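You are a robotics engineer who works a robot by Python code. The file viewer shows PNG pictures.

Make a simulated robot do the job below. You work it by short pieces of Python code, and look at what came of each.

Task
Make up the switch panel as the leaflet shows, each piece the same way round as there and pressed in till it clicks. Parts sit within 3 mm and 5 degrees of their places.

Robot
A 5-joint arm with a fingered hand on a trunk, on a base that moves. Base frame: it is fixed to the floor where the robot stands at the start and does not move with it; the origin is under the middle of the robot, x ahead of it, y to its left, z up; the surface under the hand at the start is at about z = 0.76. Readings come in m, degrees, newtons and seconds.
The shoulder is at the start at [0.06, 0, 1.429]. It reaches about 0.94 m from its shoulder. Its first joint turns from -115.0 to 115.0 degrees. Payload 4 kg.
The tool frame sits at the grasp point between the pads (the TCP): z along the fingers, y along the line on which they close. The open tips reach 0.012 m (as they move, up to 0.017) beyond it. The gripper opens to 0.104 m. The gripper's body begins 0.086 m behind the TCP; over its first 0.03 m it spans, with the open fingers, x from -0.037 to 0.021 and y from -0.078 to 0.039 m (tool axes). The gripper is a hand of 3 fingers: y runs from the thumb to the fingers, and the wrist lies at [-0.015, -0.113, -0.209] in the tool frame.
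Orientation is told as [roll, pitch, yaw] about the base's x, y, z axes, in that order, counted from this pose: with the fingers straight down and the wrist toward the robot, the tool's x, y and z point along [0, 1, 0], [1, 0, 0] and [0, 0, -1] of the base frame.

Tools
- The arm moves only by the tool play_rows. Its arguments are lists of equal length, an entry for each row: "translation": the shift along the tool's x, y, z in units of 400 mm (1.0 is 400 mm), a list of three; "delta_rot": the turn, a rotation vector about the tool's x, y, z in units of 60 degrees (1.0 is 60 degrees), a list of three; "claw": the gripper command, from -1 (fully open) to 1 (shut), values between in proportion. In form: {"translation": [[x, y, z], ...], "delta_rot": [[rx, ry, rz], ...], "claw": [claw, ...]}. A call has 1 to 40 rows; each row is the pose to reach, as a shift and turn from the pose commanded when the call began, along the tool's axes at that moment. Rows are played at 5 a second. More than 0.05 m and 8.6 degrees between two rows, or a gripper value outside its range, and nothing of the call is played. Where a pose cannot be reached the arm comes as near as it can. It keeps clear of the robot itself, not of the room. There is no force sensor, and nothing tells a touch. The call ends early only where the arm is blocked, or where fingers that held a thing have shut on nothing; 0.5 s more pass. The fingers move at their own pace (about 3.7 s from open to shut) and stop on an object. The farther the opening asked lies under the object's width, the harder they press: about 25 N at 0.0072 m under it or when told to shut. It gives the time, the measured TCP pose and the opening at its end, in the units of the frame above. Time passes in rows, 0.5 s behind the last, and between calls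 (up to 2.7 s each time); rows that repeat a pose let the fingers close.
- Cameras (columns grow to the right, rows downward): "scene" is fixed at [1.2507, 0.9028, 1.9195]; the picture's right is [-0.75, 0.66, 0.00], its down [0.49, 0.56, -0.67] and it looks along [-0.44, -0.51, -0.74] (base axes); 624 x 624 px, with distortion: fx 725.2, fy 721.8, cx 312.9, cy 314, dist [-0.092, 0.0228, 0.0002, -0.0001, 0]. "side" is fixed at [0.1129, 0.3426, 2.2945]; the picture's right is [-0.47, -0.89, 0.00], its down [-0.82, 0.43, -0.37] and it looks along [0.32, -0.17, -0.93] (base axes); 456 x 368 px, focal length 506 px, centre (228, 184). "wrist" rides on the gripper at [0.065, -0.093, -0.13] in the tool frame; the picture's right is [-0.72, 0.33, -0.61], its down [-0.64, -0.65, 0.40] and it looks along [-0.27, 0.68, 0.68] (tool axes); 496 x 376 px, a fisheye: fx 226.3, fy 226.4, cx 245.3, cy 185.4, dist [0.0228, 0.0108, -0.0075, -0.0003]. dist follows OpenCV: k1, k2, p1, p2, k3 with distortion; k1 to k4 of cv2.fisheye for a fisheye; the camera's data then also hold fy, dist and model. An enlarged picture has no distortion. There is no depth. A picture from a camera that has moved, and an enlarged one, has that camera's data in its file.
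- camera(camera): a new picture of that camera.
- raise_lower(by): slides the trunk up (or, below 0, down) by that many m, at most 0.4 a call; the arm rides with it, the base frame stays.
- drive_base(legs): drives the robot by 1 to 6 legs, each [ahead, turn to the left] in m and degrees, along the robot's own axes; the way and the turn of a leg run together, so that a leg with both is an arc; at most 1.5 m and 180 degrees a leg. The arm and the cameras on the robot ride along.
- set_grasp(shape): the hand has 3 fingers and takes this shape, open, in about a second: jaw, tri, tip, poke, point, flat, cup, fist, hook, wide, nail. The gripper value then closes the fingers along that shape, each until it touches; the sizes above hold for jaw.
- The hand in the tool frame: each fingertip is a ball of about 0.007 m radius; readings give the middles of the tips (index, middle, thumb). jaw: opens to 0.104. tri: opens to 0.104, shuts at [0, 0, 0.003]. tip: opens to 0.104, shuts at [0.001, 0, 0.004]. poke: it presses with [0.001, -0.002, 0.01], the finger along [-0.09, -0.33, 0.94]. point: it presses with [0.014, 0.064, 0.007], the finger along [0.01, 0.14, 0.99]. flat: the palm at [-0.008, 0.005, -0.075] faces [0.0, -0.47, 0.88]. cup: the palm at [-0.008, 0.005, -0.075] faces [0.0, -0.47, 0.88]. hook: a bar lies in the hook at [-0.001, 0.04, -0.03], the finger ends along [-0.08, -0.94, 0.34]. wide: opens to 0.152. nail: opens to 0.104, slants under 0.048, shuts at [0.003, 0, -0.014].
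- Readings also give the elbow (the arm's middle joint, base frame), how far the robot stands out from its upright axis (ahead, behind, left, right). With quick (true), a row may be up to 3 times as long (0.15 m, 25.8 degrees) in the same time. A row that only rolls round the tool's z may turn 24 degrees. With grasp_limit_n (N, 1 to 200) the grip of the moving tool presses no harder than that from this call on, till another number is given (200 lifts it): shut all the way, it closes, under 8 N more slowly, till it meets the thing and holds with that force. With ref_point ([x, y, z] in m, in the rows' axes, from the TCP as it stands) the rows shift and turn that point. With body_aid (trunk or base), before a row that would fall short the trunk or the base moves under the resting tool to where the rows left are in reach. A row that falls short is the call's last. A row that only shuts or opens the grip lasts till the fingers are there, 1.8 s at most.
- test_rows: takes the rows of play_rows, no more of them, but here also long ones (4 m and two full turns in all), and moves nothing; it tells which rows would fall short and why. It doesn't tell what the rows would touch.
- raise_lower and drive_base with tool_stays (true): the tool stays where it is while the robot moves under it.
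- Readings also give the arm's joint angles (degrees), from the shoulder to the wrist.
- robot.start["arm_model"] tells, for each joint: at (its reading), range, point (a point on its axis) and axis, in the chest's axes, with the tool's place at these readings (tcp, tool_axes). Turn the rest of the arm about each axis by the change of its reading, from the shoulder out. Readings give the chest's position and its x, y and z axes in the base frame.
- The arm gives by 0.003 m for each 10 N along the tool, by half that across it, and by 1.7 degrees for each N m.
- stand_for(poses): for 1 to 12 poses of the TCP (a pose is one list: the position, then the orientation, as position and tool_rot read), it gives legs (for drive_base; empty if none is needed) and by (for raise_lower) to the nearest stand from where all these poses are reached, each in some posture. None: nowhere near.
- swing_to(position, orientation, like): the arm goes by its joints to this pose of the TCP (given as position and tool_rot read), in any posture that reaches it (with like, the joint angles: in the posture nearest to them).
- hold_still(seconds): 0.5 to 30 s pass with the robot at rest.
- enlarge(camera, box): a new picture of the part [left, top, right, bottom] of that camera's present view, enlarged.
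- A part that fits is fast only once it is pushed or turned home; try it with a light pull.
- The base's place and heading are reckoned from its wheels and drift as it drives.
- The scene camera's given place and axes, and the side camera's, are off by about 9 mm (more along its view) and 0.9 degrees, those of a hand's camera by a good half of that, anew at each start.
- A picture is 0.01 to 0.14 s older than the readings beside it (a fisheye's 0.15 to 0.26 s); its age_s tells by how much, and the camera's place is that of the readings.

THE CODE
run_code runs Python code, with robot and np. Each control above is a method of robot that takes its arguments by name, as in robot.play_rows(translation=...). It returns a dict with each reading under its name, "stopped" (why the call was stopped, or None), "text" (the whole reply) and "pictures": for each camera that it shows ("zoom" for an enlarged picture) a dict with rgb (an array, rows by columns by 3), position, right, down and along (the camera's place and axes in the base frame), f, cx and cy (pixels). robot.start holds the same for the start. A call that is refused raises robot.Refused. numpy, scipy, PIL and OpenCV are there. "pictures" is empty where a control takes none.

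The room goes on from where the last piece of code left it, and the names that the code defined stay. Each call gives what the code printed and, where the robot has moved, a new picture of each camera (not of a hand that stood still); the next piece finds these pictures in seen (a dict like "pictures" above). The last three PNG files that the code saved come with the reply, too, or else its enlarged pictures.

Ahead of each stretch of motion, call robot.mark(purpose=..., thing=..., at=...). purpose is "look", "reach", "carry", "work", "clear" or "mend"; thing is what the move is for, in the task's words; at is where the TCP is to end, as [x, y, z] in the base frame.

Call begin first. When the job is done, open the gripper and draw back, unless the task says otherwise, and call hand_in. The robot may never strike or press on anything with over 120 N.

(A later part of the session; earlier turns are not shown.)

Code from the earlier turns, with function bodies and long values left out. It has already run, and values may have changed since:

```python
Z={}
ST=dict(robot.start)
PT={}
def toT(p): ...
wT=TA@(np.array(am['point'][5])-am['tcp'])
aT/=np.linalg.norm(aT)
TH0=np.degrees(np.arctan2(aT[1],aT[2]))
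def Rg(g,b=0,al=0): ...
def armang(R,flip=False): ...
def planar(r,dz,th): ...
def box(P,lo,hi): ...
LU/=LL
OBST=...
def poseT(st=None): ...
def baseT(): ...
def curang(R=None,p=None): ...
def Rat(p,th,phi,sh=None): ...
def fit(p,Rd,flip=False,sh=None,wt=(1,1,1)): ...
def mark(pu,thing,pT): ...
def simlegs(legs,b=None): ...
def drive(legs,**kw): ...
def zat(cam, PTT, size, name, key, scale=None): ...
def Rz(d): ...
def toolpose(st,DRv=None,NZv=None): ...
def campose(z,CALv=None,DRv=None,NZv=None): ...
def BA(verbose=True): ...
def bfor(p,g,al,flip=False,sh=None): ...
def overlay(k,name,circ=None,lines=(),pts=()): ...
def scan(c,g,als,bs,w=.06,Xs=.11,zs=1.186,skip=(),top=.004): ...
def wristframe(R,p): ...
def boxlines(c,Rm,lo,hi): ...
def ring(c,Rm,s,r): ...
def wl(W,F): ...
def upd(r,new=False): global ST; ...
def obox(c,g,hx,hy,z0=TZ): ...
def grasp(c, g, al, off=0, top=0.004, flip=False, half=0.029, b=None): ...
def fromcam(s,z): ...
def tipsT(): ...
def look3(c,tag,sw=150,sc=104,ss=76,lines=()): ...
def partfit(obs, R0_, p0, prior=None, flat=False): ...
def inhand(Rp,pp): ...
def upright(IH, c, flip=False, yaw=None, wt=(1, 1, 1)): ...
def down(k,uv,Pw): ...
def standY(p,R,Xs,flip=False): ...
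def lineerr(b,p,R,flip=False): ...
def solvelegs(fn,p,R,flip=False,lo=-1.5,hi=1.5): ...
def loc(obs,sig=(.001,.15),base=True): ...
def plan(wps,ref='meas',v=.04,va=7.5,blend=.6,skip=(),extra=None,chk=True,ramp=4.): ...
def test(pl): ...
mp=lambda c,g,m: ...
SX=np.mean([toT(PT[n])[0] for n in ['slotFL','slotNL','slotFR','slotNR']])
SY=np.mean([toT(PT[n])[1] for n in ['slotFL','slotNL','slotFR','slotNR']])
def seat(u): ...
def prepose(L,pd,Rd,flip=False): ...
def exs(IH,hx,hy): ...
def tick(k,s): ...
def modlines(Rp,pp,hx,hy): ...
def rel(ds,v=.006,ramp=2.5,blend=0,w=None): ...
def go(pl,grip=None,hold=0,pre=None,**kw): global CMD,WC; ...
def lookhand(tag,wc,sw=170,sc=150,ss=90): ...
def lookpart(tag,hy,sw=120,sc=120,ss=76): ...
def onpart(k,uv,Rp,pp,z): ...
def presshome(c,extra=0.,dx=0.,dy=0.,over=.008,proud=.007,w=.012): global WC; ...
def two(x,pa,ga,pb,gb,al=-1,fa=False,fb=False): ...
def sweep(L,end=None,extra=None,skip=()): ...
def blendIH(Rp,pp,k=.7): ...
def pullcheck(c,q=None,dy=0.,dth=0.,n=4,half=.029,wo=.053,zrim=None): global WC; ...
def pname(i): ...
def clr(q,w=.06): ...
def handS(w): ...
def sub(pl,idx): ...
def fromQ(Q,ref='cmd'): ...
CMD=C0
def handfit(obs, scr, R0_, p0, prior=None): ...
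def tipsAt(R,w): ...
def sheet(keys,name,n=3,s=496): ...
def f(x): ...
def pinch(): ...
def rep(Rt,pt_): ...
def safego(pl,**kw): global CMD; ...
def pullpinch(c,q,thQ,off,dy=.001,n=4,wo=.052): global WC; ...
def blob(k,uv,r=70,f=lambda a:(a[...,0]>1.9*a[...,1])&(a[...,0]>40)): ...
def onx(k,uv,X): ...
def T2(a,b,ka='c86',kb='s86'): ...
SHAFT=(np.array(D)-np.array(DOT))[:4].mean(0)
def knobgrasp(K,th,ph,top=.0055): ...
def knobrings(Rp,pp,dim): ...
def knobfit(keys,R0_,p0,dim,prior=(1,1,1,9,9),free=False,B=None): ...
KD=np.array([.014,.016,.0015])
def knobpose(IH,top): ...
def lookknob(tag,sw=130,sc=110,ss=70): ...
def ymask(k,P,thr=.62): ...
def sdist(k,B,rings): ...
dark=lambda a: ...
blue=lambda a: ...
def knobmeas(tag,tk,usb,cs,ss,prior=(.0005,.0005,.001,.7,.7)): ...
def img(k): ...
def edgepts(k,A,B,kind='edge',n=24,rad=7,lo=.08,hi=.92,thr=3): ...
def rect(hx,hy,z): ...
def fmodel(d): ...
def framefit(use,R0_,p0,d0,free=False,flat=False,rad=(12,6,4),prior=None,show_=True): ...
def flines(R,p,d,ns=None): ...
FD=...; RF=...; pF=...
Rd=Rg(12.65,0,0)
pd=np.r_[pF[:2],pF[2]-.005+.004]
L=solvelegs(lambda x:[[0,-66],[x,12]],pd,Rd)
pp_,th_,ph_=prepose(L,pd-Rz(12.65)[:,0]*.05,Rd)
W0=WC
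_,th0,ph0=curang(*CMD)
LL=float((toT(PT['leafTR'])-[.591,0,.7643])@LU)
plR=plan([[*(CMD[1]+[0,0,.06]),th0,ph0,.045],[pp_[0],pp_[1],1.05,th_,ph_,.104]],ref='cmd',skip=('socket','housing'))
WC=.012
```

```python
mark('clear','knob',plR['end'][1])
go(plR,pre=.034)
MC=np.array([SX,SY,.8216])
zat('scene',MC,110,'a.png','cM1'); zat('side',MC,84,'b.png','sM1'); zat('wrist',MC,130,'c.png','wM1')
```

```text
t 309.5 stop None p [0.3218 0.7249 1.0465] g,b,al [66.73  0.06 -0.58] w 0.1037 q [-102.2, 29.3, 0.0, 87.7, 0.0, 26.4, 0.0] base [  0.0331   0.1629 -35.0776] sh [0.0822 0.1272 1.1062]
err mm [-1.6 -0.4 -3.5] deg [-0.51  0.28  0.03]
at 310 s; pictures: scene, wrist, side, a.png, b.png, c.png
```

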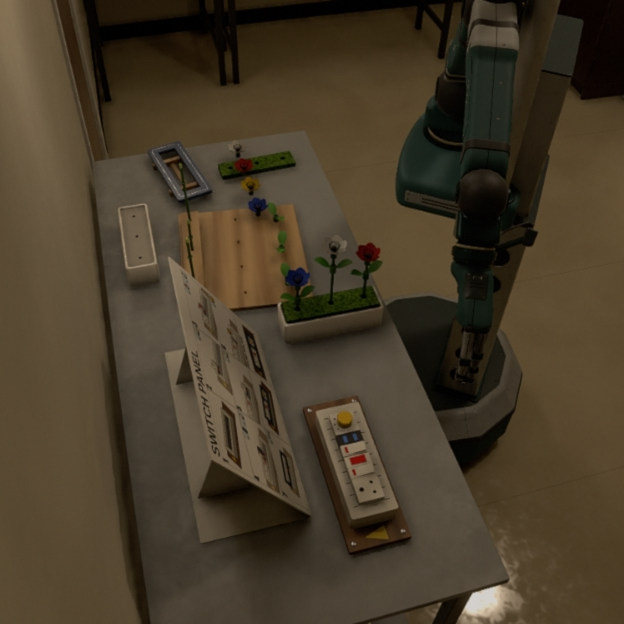

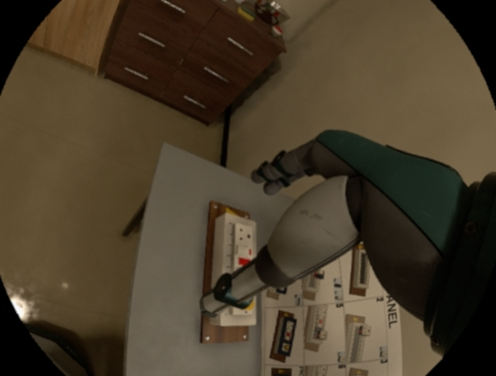

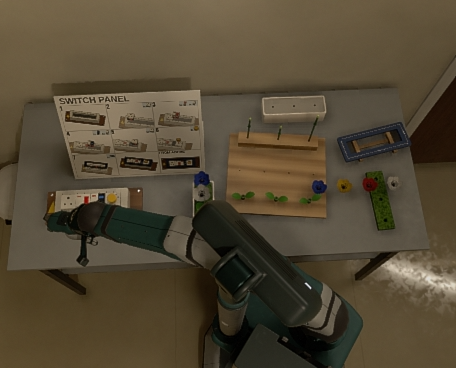

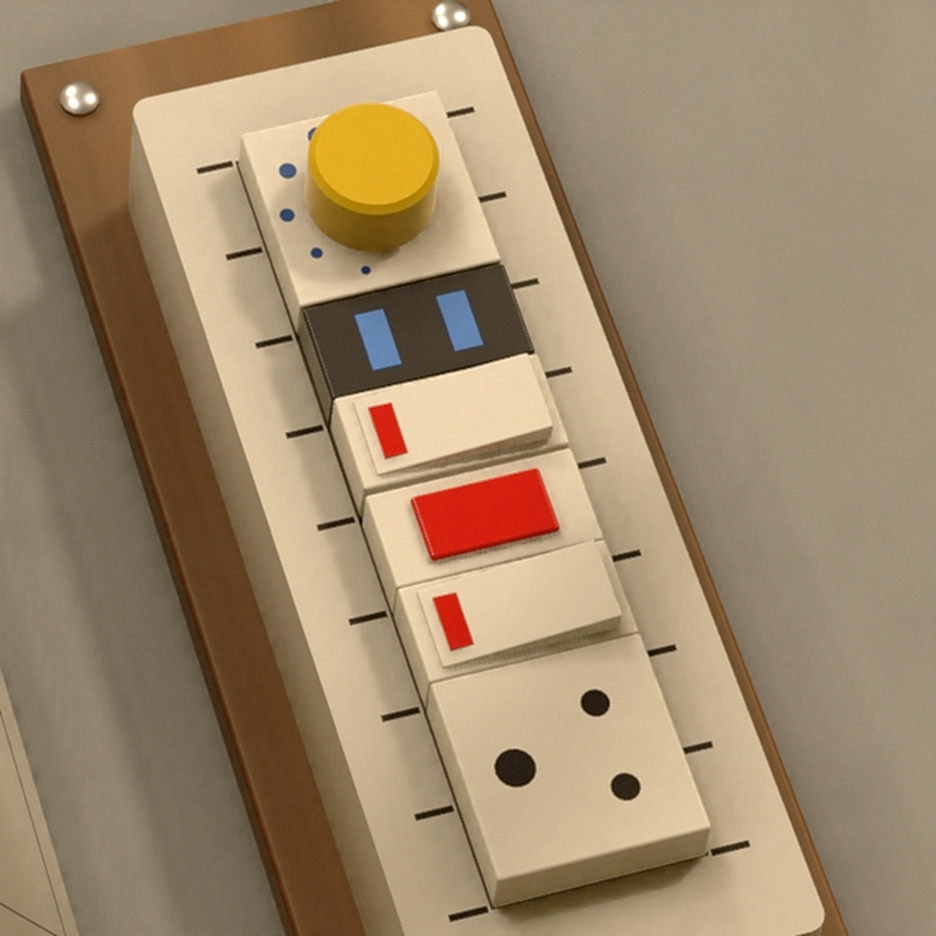

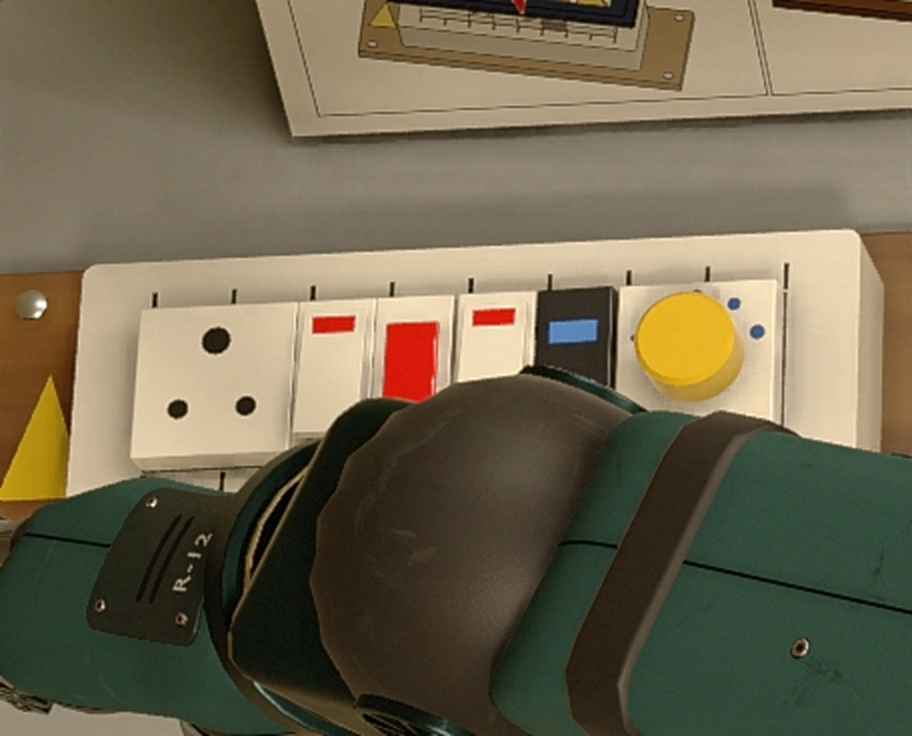

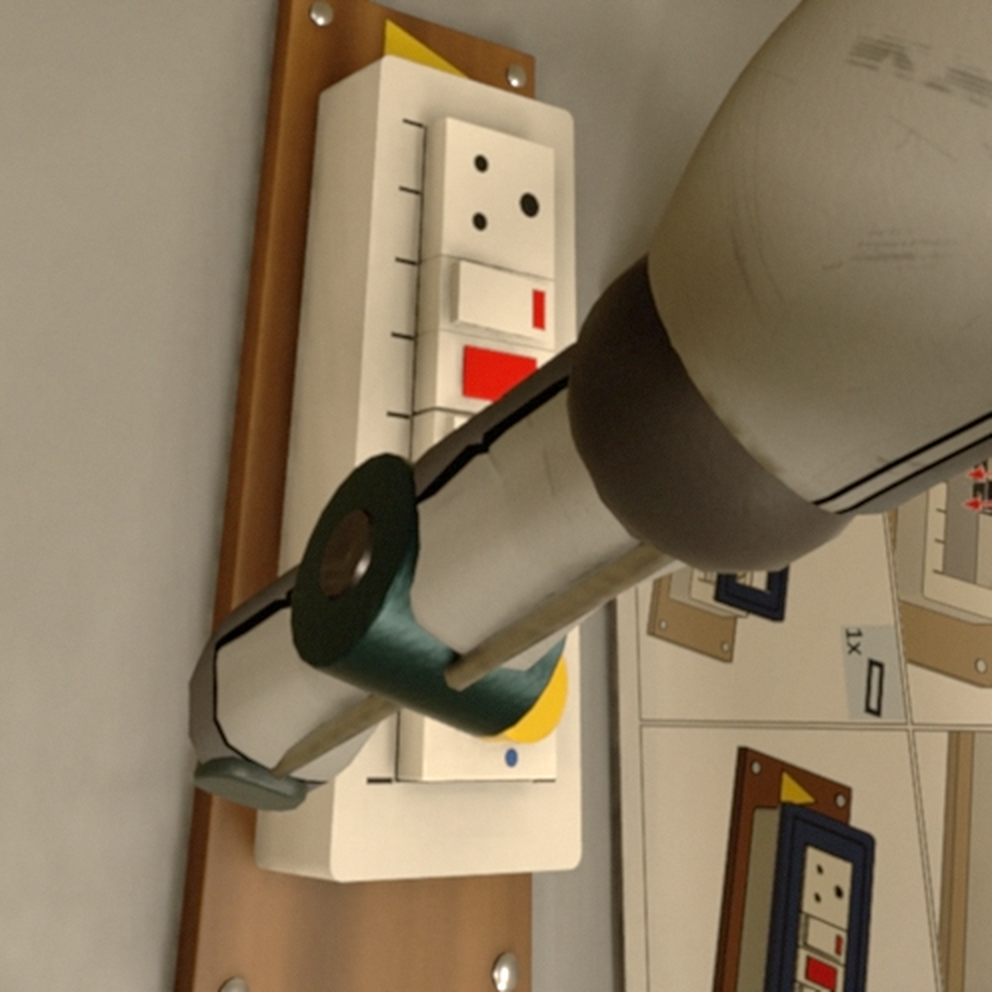

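```python
OBST['knob']=lambda P:box(P,SHAFT+[-.014,-.014,0],SHAFT+[.014,.014,.017])
mark('reach','frame',pd)
drive([[0,-66]])
b=baseT()
# second leg: end near X=-0.005 on the frame's centre line
from scipy.optimize import fsolve
sol=fsolve(lambda x:[lineerr(simlegs([[x[0],x[1]]])[-1],pd,Rd)[0],simlegs([[x[0],x[1]]])[-1][0]+.005],[.44,12]); print(sol,simlegs([list(sol)]))
hd=simlegs([list(sol)])[-1][2]
if -93<hd<-83 and sweep([list(sol)])>35:
    drive([list(sol)])
    lookhand('100',pF,sw=200,sc=150,ss=90)
```

```text
t 312.8 stop None p [0.664  0.1243 1.0465] g,b,al [ 0.64  0.04 -0.39] w 0.1037 q [-102.2, 29.3, 0.0, 87.7, 0.0, 26.4, 0.0] base [   0.0333    0.1608 -101.5776] sh [0.0214 0.103  1.1062]
[ 0.4427 13.2158] [[ -0.005   -0.2793 -88.3618]]
sweep [(70, 'stem3'), (143, 'stem2'), (150, 'stem1')]
t 315.6 stop None p [ 0.6143 -0.1776  1.0466] g,b,al [14.54  0.09 -0.35] w 0.1037 q [-102.3, 29.3, 0.0, 87.7, 0.0, 26.4, 0.0] base [ -0.0054  -0.2971 -87.9776] sh [-0.0039 -0.3525  1.1071]
c [[411.0, 178.0], [470.0, 113.0], [383.0, 148.0], [440.0, 84.0], [731.0, 146.0]]
s [[530.0, 217.0], [600.0, 262.0], [618.0, 190.0], [689.0, 233.0], [466.0, 569.0]]
at 316 s; pictures: scene, wrist, side, a.png, b.png, c.png
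```

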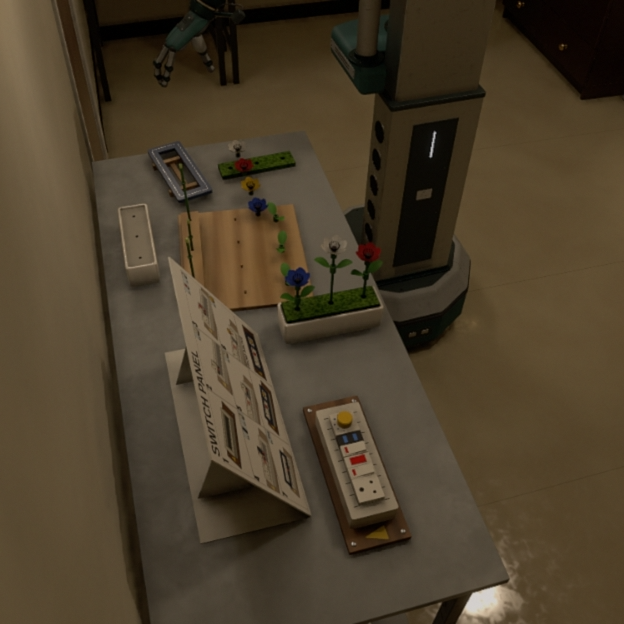

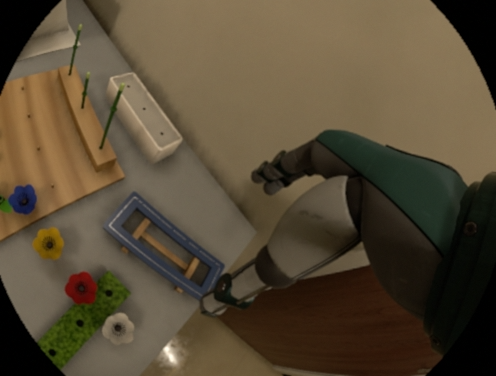

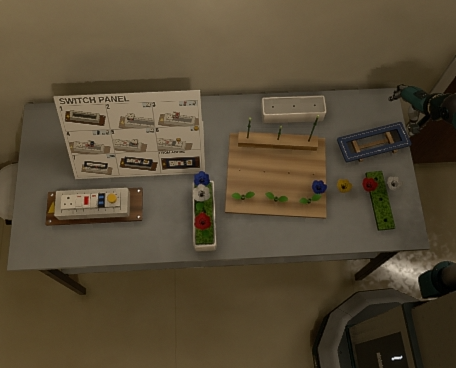

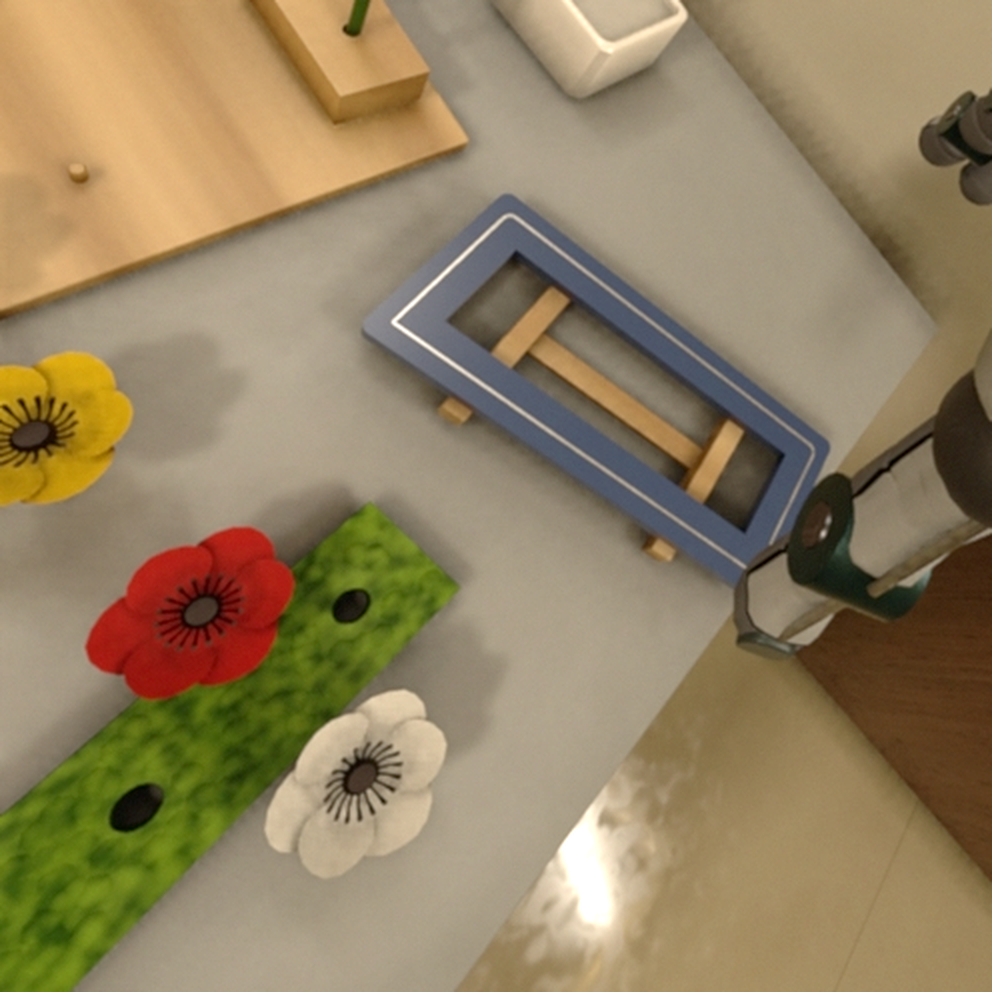

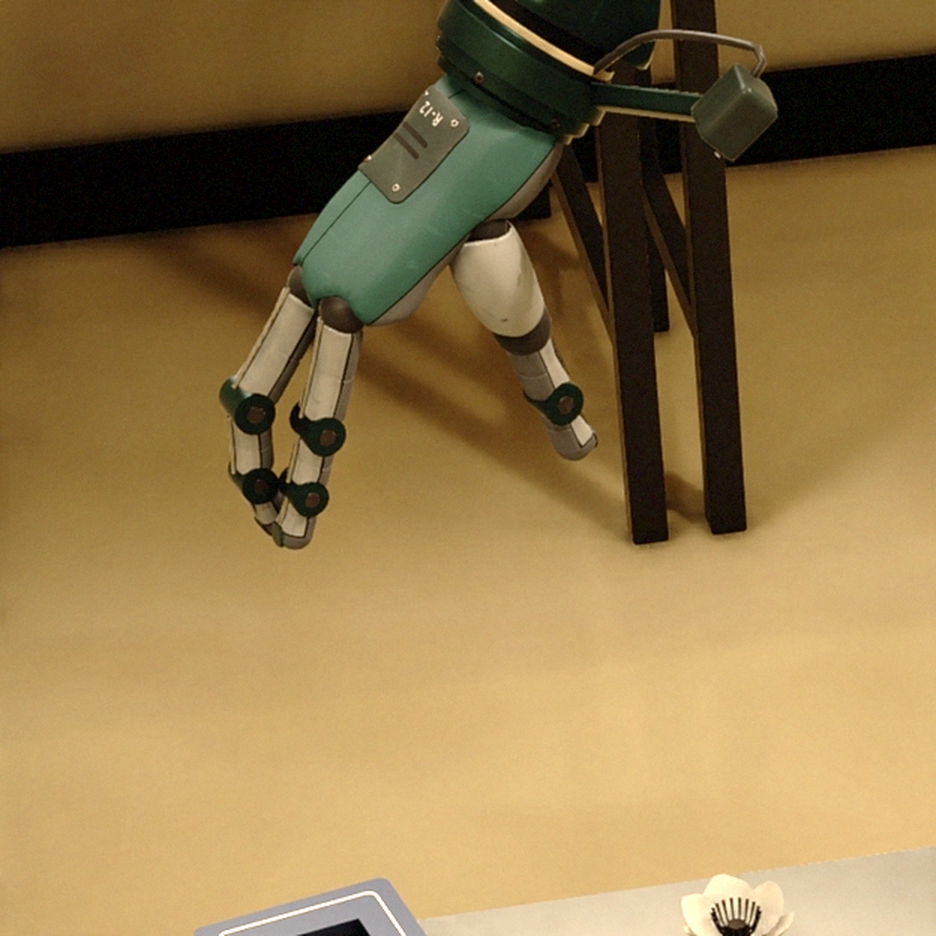

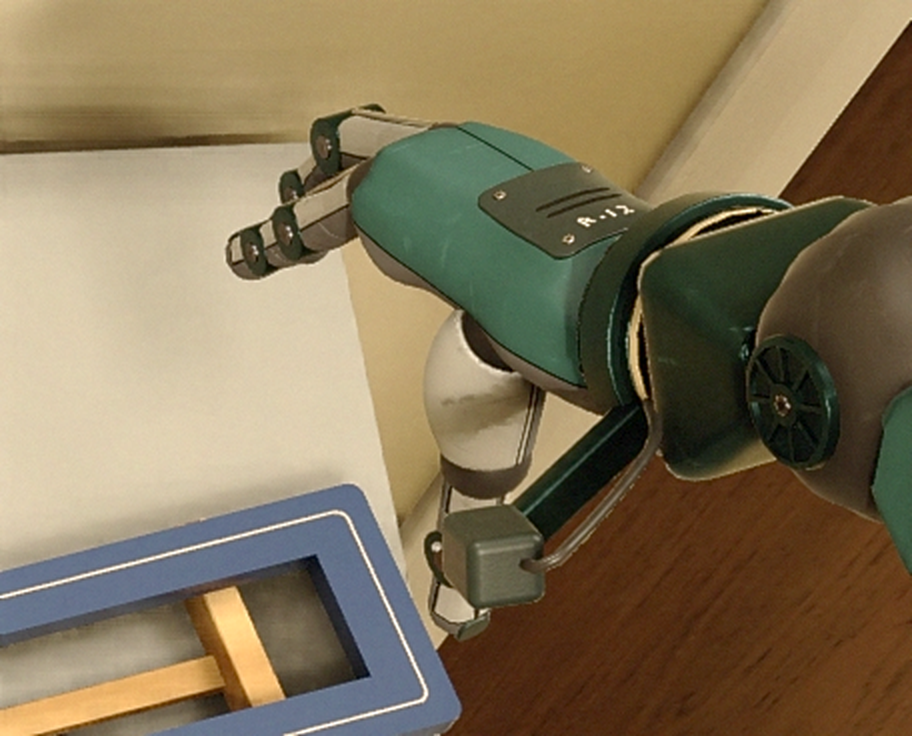

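```python
obs=[('w100',(516,251),'frFL'),('w100',(447,320),'frNL'),('w100',(784,455),'frFR'),('w100',(744,532),'frNR'),('w100',blob('w100',(351,606),f=lambda a:a.sum(-1)<120),'hole1'),('w100',blob('w100',(137,807),f=lambda a:a.sum(-1)<110),'hole2'),
('c100',(396,188),'sc1'),('c100',(454,123),'sc2'),('c100',(368,158),'sc3'),('s100',(500,195),'sc1'),('s100',(569,239),'sc2'),('s100',(587,169),'sc3')]
print(obs[4:6]); loc(obs,sig=(.0015,.25))
print(lineerr(baseT(),pd,Rd),Rat(pd,37,0)[1],fit(pd,Rd))
zat('side',MC,96,'b.png','sM2'); zat('scene',MC,124,'a.png','cM2')
MD=[.0223,.0897,.0405,.113,.036,.106,.012]
RM,pM,MD=framefit({'cM2':'iL iN iR iF ibL ibF','sM2':'iL iN iR iF ibN ibR'},np.eye(3),MC,MD,free=True,flat=True,rad=(5,4))
overlay('cM2','a.png',None,flines(RM,pM,MD,('i','ib','ob'))); overlay('sM2','b.png',None,flines(RM,pM,MD,('i','ib','ob')))
Rk,pk,_=knobfit(['cM2','sM2'],np.eye(3),SHAFT+[0,0,.0165],KD); print((pk-SHAFT)*1000)
```

```text
[('w100', array([350.2508, 605.8415]), 'hole1'), ('w100', array([134.6089, 808.5283]), 'hole2')]
res [0.3 0.8 0.2 0.9 0.4 0.8 0.1 0.3 0.2 0.1 0.2 0.2] drift [-0.0003  0.0015  0.0696] nz [ 0.      0.      0.0003 -0.1462  0.0916  0.0003] moved [0.0064 0.0064 0.0003]
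t 315.6 stop None p [ 0.6207 -0.1713  1.0469] g,b,al [14.71 -0.07 -0.42] w 0.1037 q [-102.3, 29.3, 0.0, 87.7, 0.0, 26.4, 0.0] base [  0.0013  -0.2926 -87.8037] sh [ 0.003  -0.348   1.1071]
(np.float64(0.014450981956720902), np.float64(0.5741946735396464)) 13.469704776898222 (np.float64(37.000031159622516), np.float64(0.6423396621279647), array([0.376 , 0.0898, 0.2738]))
frame [0.494  0.7428 0.8214] tiltX,tiltY,yaw [-0.   -0.    0.02] dims [ 22.26  89.72  40.5  113.    36.   106.    11.51]
{'cM2 iL': (14, -0.03), 'cM2 iN': (24, -0.07), 'cM2 iR': (13, 0.06), 'cM2 iF': (24, -0.11), 'cM2 ibL': (14, 0.05), 'cM2 ibF': (24, 0.02), 'sM2 iL': (14, -0.0), 'sM2 iN': (24, 0.14), 'sM2 iR': (14, -0.05), 'sM2 iF': (24, 0.02), 'sM2 ibN': (24, -0.09), 'sM2 ibR': (14, -0.05)}
knob [0.4939 0.6747 0.838 ] tilt [ 4.08 -1.13] dim [0.014  0.016  0.0015] {'cM2': 0.13, 'sM2': 0.14}
[-0.1269 -0.4732 16.4492]
at 316 s; pictures: a.png, b.png
```

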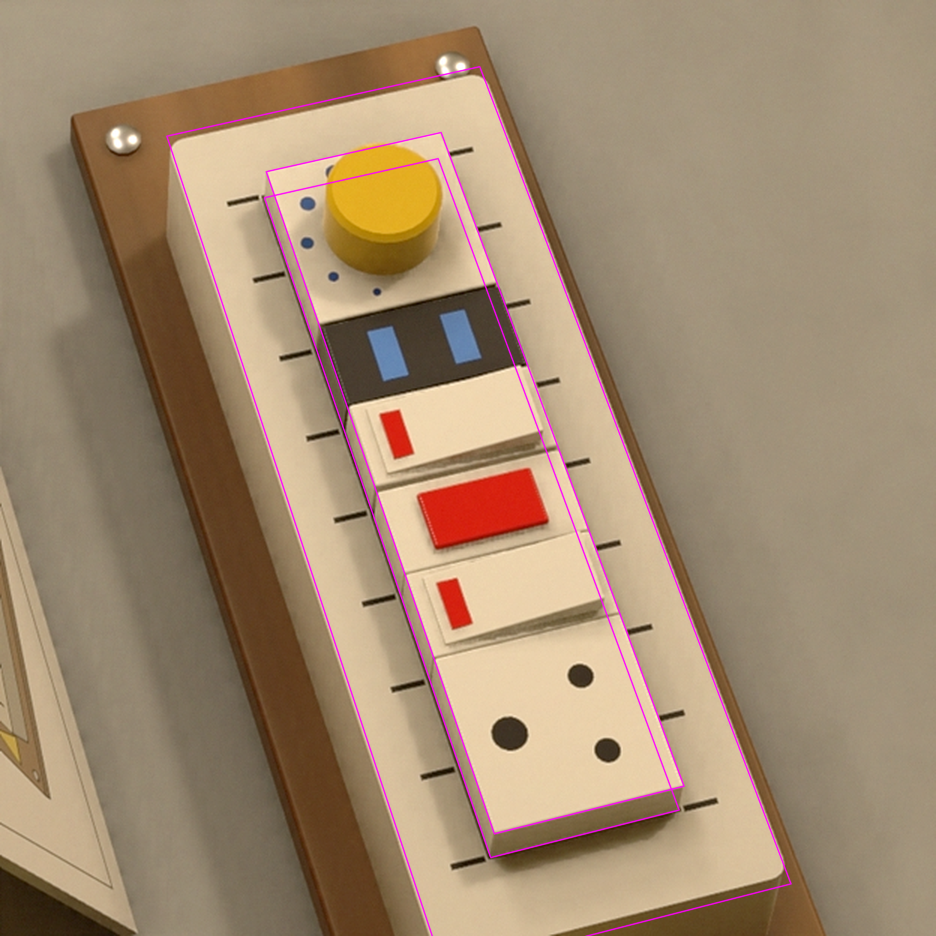

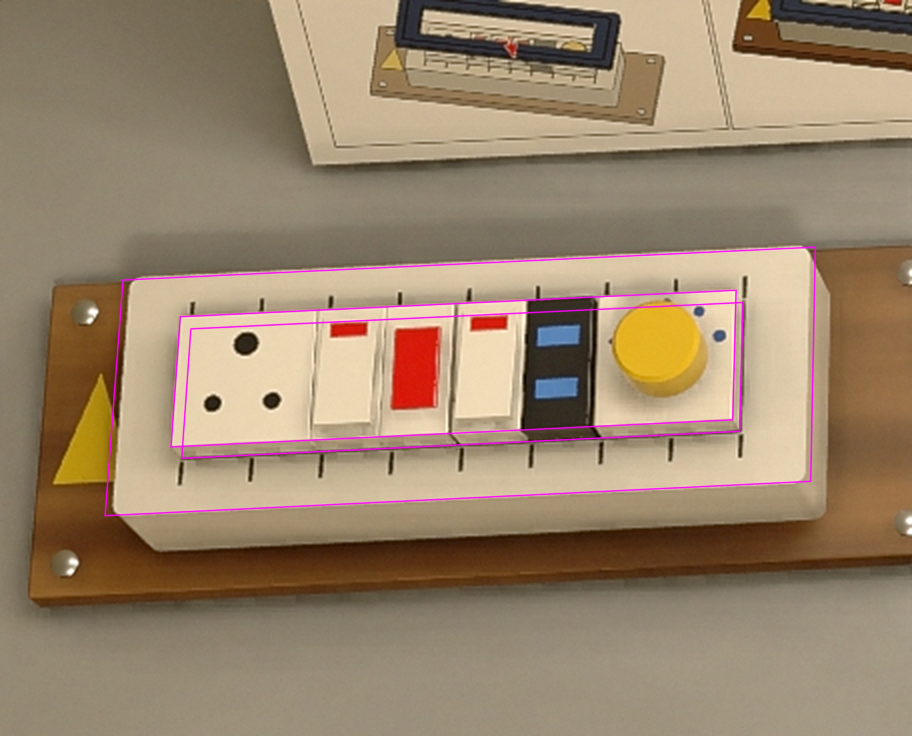

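```python
pg=np.r_[pF[:2],pF[2]-.004+.0035]+Rz(12.65)[:,1]*.001
thg,phg,e=fit(pg,Rd,wt=(.3,1,1)); print(pg,thg,phg,e)
pl=plan([[*(pg+[0,0,.10]),thg,phg,.104],[*(pg+[0,0,.018]),thg,phg,.104]])
if test(pl):
    mark('reach','frame',pg)
    go(pl,hold=1)
    lookhand('101',pF+[0,0.02,0],sw=300,sc=150,ss=110)
```

```text
[ 0.6679 -0.1721  0.7854] 37.13070337406808 1.015064771892267 [0.6249 0.0137 0.0411]
10 rows; clearance [((6, 9), 'frame'), ((34, 9), 'table'), ((41, 9), 'grass'), ((100, 5), 'flR2')]
t 318.2 stop None p [ 0.6667 -0.1712  0.803 ] g,b,al [12.93  0.47 -0.08] w 0.1038 q [-101.3, 59.0, 0.0, 79.0, 0.0, 4.9, 1.0] base [  0.0012  -0.2924 -87.8037] sh [ 0.0029 -0.3483  1.1071]
err mm [-1.3  0.9 -0.4] deg [-0.19  0.17  0.24]
c [[416.0, 395.0], [470.0, 339.0], [392.0, 363.0], [446.0, 307.0], [706.0, 379.0]]
s [[462.0, 268.0], [504.0, 303.0], [524.0, 251.0], [566.0, 285.0], [398.0, 515.0]]
at 318 s; pictures: scene, wrist, side, a.png, b.png, c.png
```

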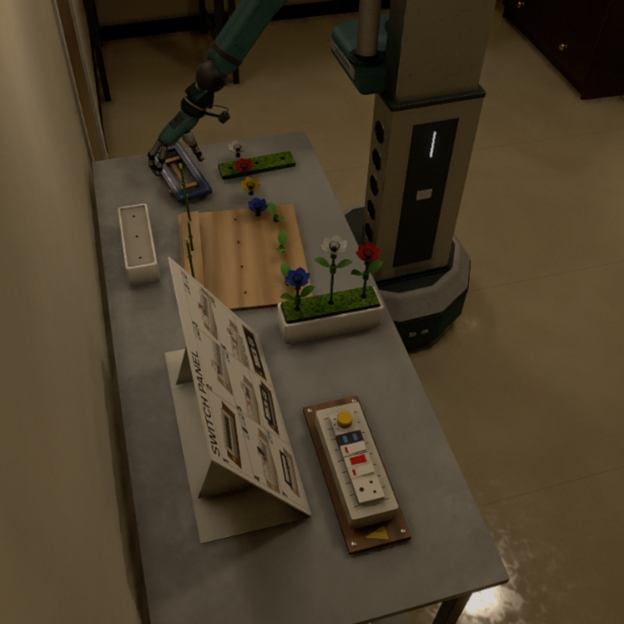

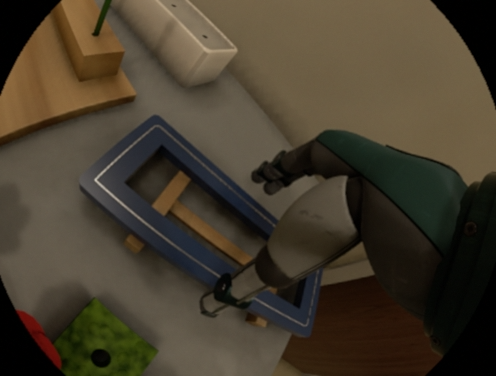

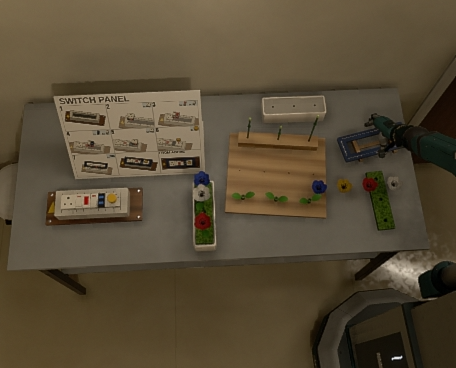

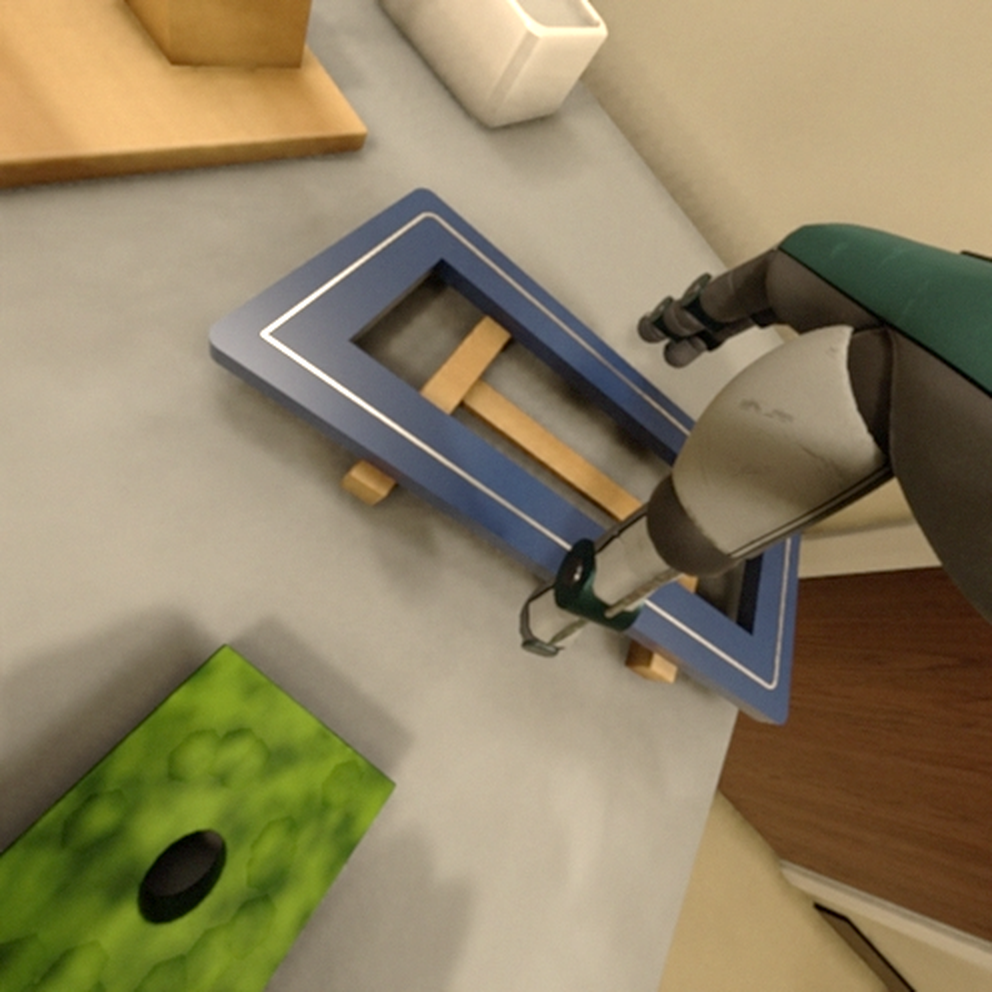

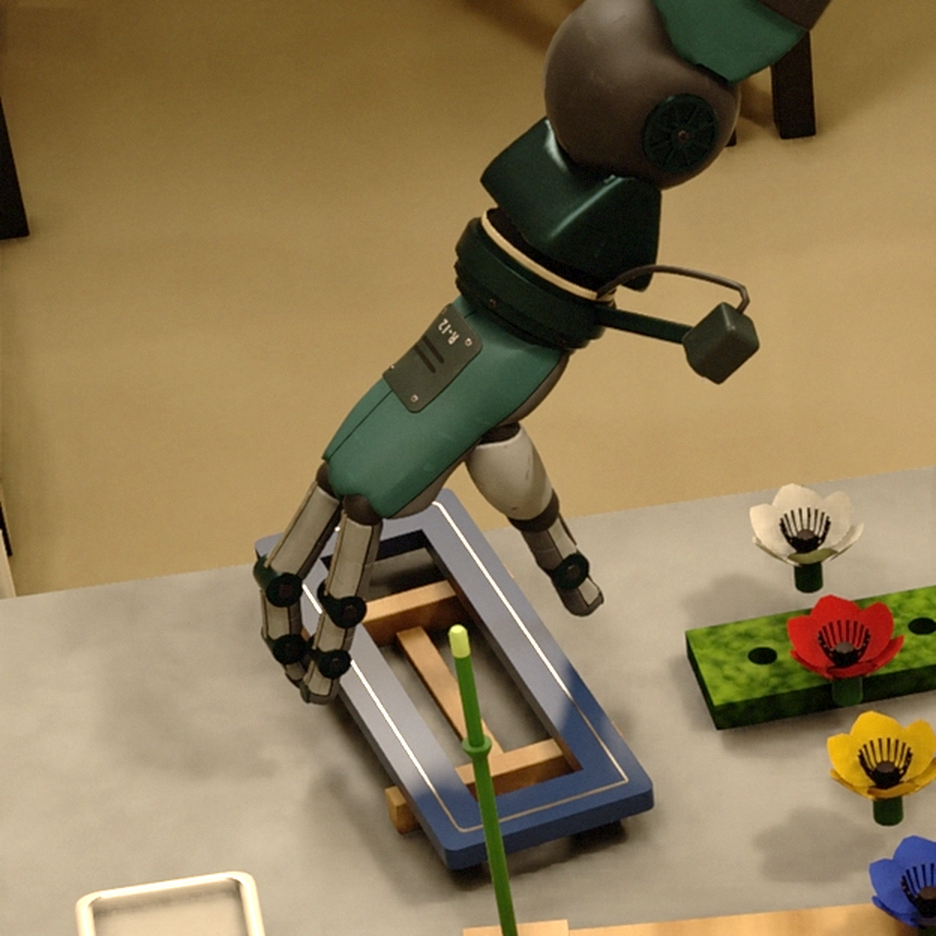

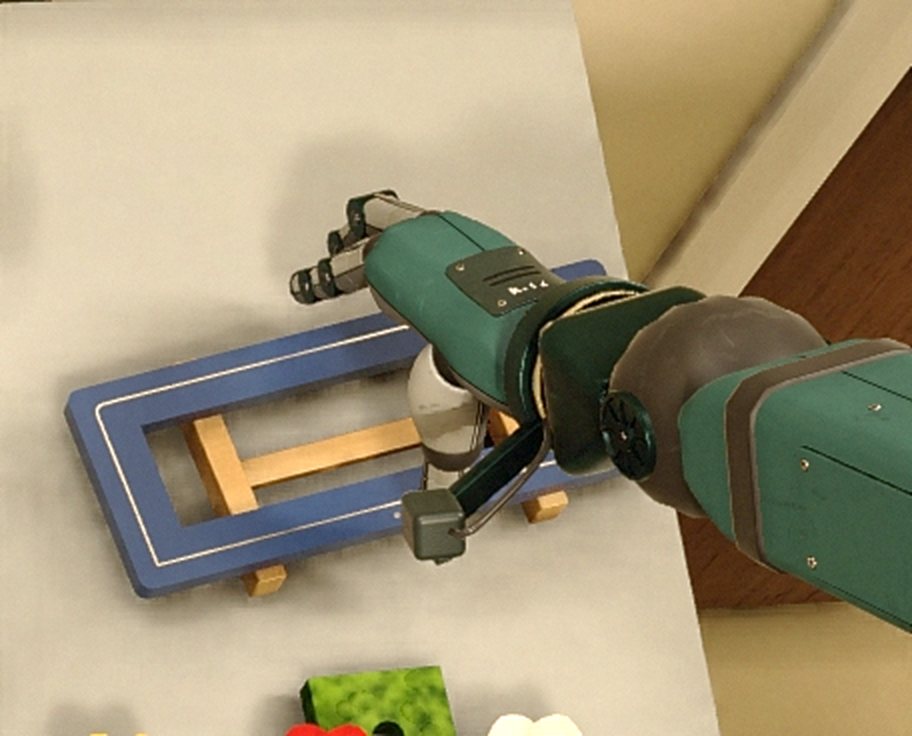

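```python
fp=lambda a,b,z=0:pF+RF@[a,b,z]
obs=[('w101',(442,259),fp(FD[0],FD[1])),('w101',(351,341),fp(-FD[0],FD[1])),('w101',(753,634),fp(-FD[0],-FD[1])),('w101',(263,334),fp(-FD[4],FD[5])),
('c101',(414,398),'sc1'),('c101',(468,342),'sc2'),('c101',(391,368),'sc3'),('s101',(460,267),'sc1'),('s101',(501,302),'sc2'),('s101',(521,252),'sc3')]
loc(obs,sig=(.002,.3))
WUSE='wL wN:.05:.48 wN:.75:.95 wR:.1:.7 wF:.35:.95 iL iN:.05:.5 iR:.1:.7 iF:.3:.95 oL oF:.35:.95 oR:.1:.7 obN:.05:.45 ibF:.35:.95'
Rw,pw,dw=framefit({'w101':WUSE},RF,pF,FD,rad=(7,5,4))
Rw,pw,dw=framefit({'w101':WUSE},RF,pF,FD,rad=(7,5,4),free=True,prior=[.0003,.0003,.0003,1,1,1])
overlay('w101','a.png',np.c_[tipsT(),[.007]*3],flines(Rw,pw,dw,('i','o','w')))
print((tipsT()-pw)@Rw*1000,(poseT()[1]-pw)@Rw*1000, (CMD[1]-poseT()[1])*1000)
print(sorted({(round(z['st']['gripper_width'],3),str(z['st']['fingertips'])) for z in Z.values() if 'st' in z and z['st']['gripper_width']>.055}))
```

```text
res [0.5 0.4 0.2 0.6 0.3 0.3 0.4 0.1 0.4 0.5] drift [ 0.0014  0.004  -0.0855] nz [ 0.      0.     -0.001   0.167  -0.0256 -0.0027] moved [ 0.0009  0.0011 -0.0012]
t 318.2 stop None p [ 0.6675 -0.1701  0.8017] g,b,al [12.77  0.8  -0.03] w 0.1038 q [-101.3, 59.0, 0.0, 79.0, 0.0, 4.9, 1.0] base [  0.0018  -0.2894 -87.9589] sh [ 0.0033 -0.3454  1.1071]
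frame [ 0.6675 -0.1729  0.7862] tiltX,tiltY,yaw [-0.12  0.19 12.41] dims [ 23.21  90.86  45.09 115.2   35.99 106.     9.64]
{'w101 wL': (14, 0.13), 'w101 wN': (48, -0.06), 'w101 wR': (14, 0.1), 'w101 wF': (24, 0.28), 'w101 iL': (8, 0.02), 'w101 iN': (24, 0.16), 'w101 iR': (14, -0.15), 'w101 iF': (23, -0.0), 'w101 oL': (14, -0.17), 'w101 oF': (24, -0.11), 'w101 oR': (14, -0.0), 'w101 obN': (24, 0.06), 'w101 ibF': (19, -0.0)}
frame [ 0.6679 -0.173   0.7857] tiltX,tiltY,yaw [-0.12  0.29 12.42] dims [ 23.38  91.05  45.22 115.44  36.19 106.51   9.89]
{'w101 wL': (14, -0.01), 'w101 wN': (48, -0.07), 'w101 wR': (14, 0.02), 'w101 wF': (24, 0.21), 'w101 iL': (7, 0.14), 'w101 iN': (24, 0.15), 'w101 iR': (14, -0.13), 'w101 iF': (23, -0.1), 'w101 oL': (14, -0.01), 'w101 oF': (24, -0.09), 'w101 oR': (14, 0.11), 'w101 obN': (24, 0.06), 'w101 ibF': (19, 0.0)}
[[ 58.902    9.2671  12.9815]
 [ 59.6144  -8.6196  12.2192]
 [-59.0662   2.9315  13.6333]] [ 0.224   2.9607 16.0125] [ 0.4117 -2.0812  1.619 ]
[(0.058, '[[0.0006, 0.0356, 0.0039], [-0.0087, -0.0041, -0.0468], [-0.0007, -0.0367, 0.0031]]'), (0.06, '[[0.0059, 0.0369, 0.0037], [-0.011, 0.0374, 0.0035], [0.0005, -0.0378, 0.0029]]'), (0.062, '[[0.0057, 0.0374, 0.0038], [-0.0102, 0.0378, 0.0043], [-0.0002, -0.038, 0.0035]]'), (0.062, '[[0.0059, 0.0382, 0.0042], [-0.0107, 0.0386, 0.0038], [0.0005, -0.039, 0.0031]]'), (0.064, '[[0.0059, 0.0385, 0.0034], [-0.0113, 0.0398, 0.0037], [0.0003, -0.0399, 0.0027]]'), (0.064, '[[0.0064, 0.0374, 0.0044], [-0.0109, 0.0376, 0.0038], [0.0001, -0.0393, 0.0037]]'), (0.095, '[[-0.0002, 0.0544, 0.0043], [-0.0087, -0.0041, -0.0468], [0.0, -0.0589, 0.0015]]'), (0.102, '[[0.006, 0.0568, 0.0034], [-0.0114, 0.0547, 0.0038], [0.0002, -0.0586, 0.0015]]'), (0.104, '[[0.0057, 0.0576, 0.0027], [-0.0106, 0.0594, 0.0042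], [0.0002, -0.0588, 0.0023]]'), (0.104, '[[0.0059, 0.0587, 0.0034], [-0.012, 0.0593, 0.0039], [0.0003, -0.0593, 0.0021]]')]
at 318 s; pictures: a.png
```

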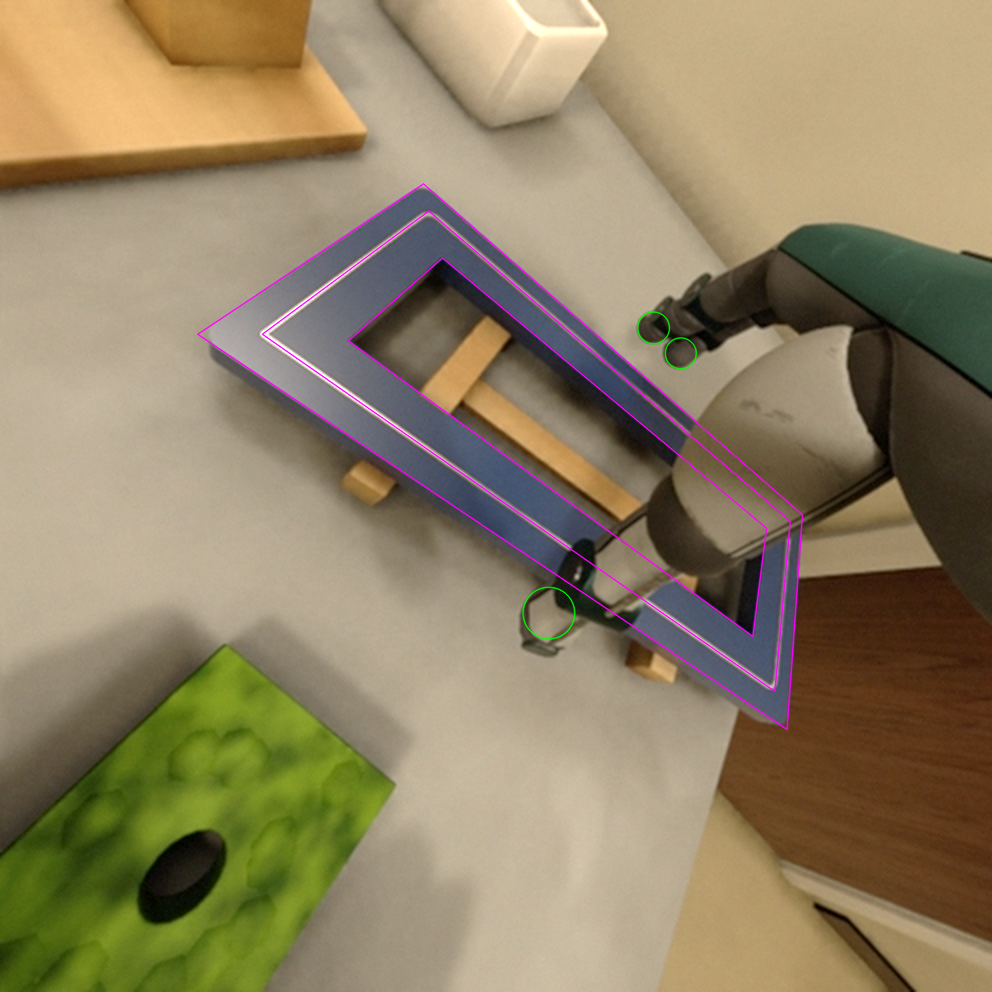

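```python
d=Rw@[0,-.0015,0]
go(rel([[d[0],d[1],-.0172]],v=.008),grip=.074,hold=2,grasp_limit_n=20)
def lookframe(tag,c,sw=300,sc=130,ss=110):
    zat('wrist',c+poseT()[0]@[.02,0,0],sw,'a.png','w'+tag); zat('scene',c,sc,'b.png','c'+tag); zat('side',c,ss,'c.png','s'+tag)
lookframe('102',pF,sc=100)
Rw,pw,_=framefit({'w102':WUSE},RF,pF,FD,rad=(12,6,4)); print((tipsT()-pw)@Rw*1000)
```

```text
t 320.5 stop None p [ 0.6691 -0.172   0.785 ] g,b,al [12.79  0.77 -0.05] w 0.0871 q [-101.2, 61.1, 0.0, 77.9, 0.0, 3.9, 0.9] base [  0.0018  -0.2894 -87.9589] sh [ 0.0035 -0.3453  1.1071]
err mm [ 0.9  1.6 -1.2] deg [0.23 0.23 0.26]
frame [ 0.6695 -0.173   0.7861] tiltX,tiltY,yaw [ 0.02 -0.36 12.55] dims [ 23.21  90.86  45.09 115.2   35.99 106.     9.64]
{'w102 wL': (14, 0.11), 'w102 wN': (48, -0.0), 'w102 wR': (14, 0.09), 'w102 wF': (23, 0.27), 'w102 iL': (14, 0.04), 'w102 iN': (23, -0.0), 'w102 iR': (14, -0.1), 'w102 iF': (22, 0.0), 'w102 oL': (14, -0.19), 'w102 oF': (22, -0.09), 'w102 oR': (14, -0.01), 'w102 obN': (23, 0.06), 'w102 ibF': (20, -0.0)}
[[ 50.0634   7.2921  -5.9834]
 [ 49.7445 -10.128   -4.8338]
 [-50.0988   0.653   -4.0765]]
at 321 s; pictures: scene, wrist, side, a.png, b.png, c.png
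```

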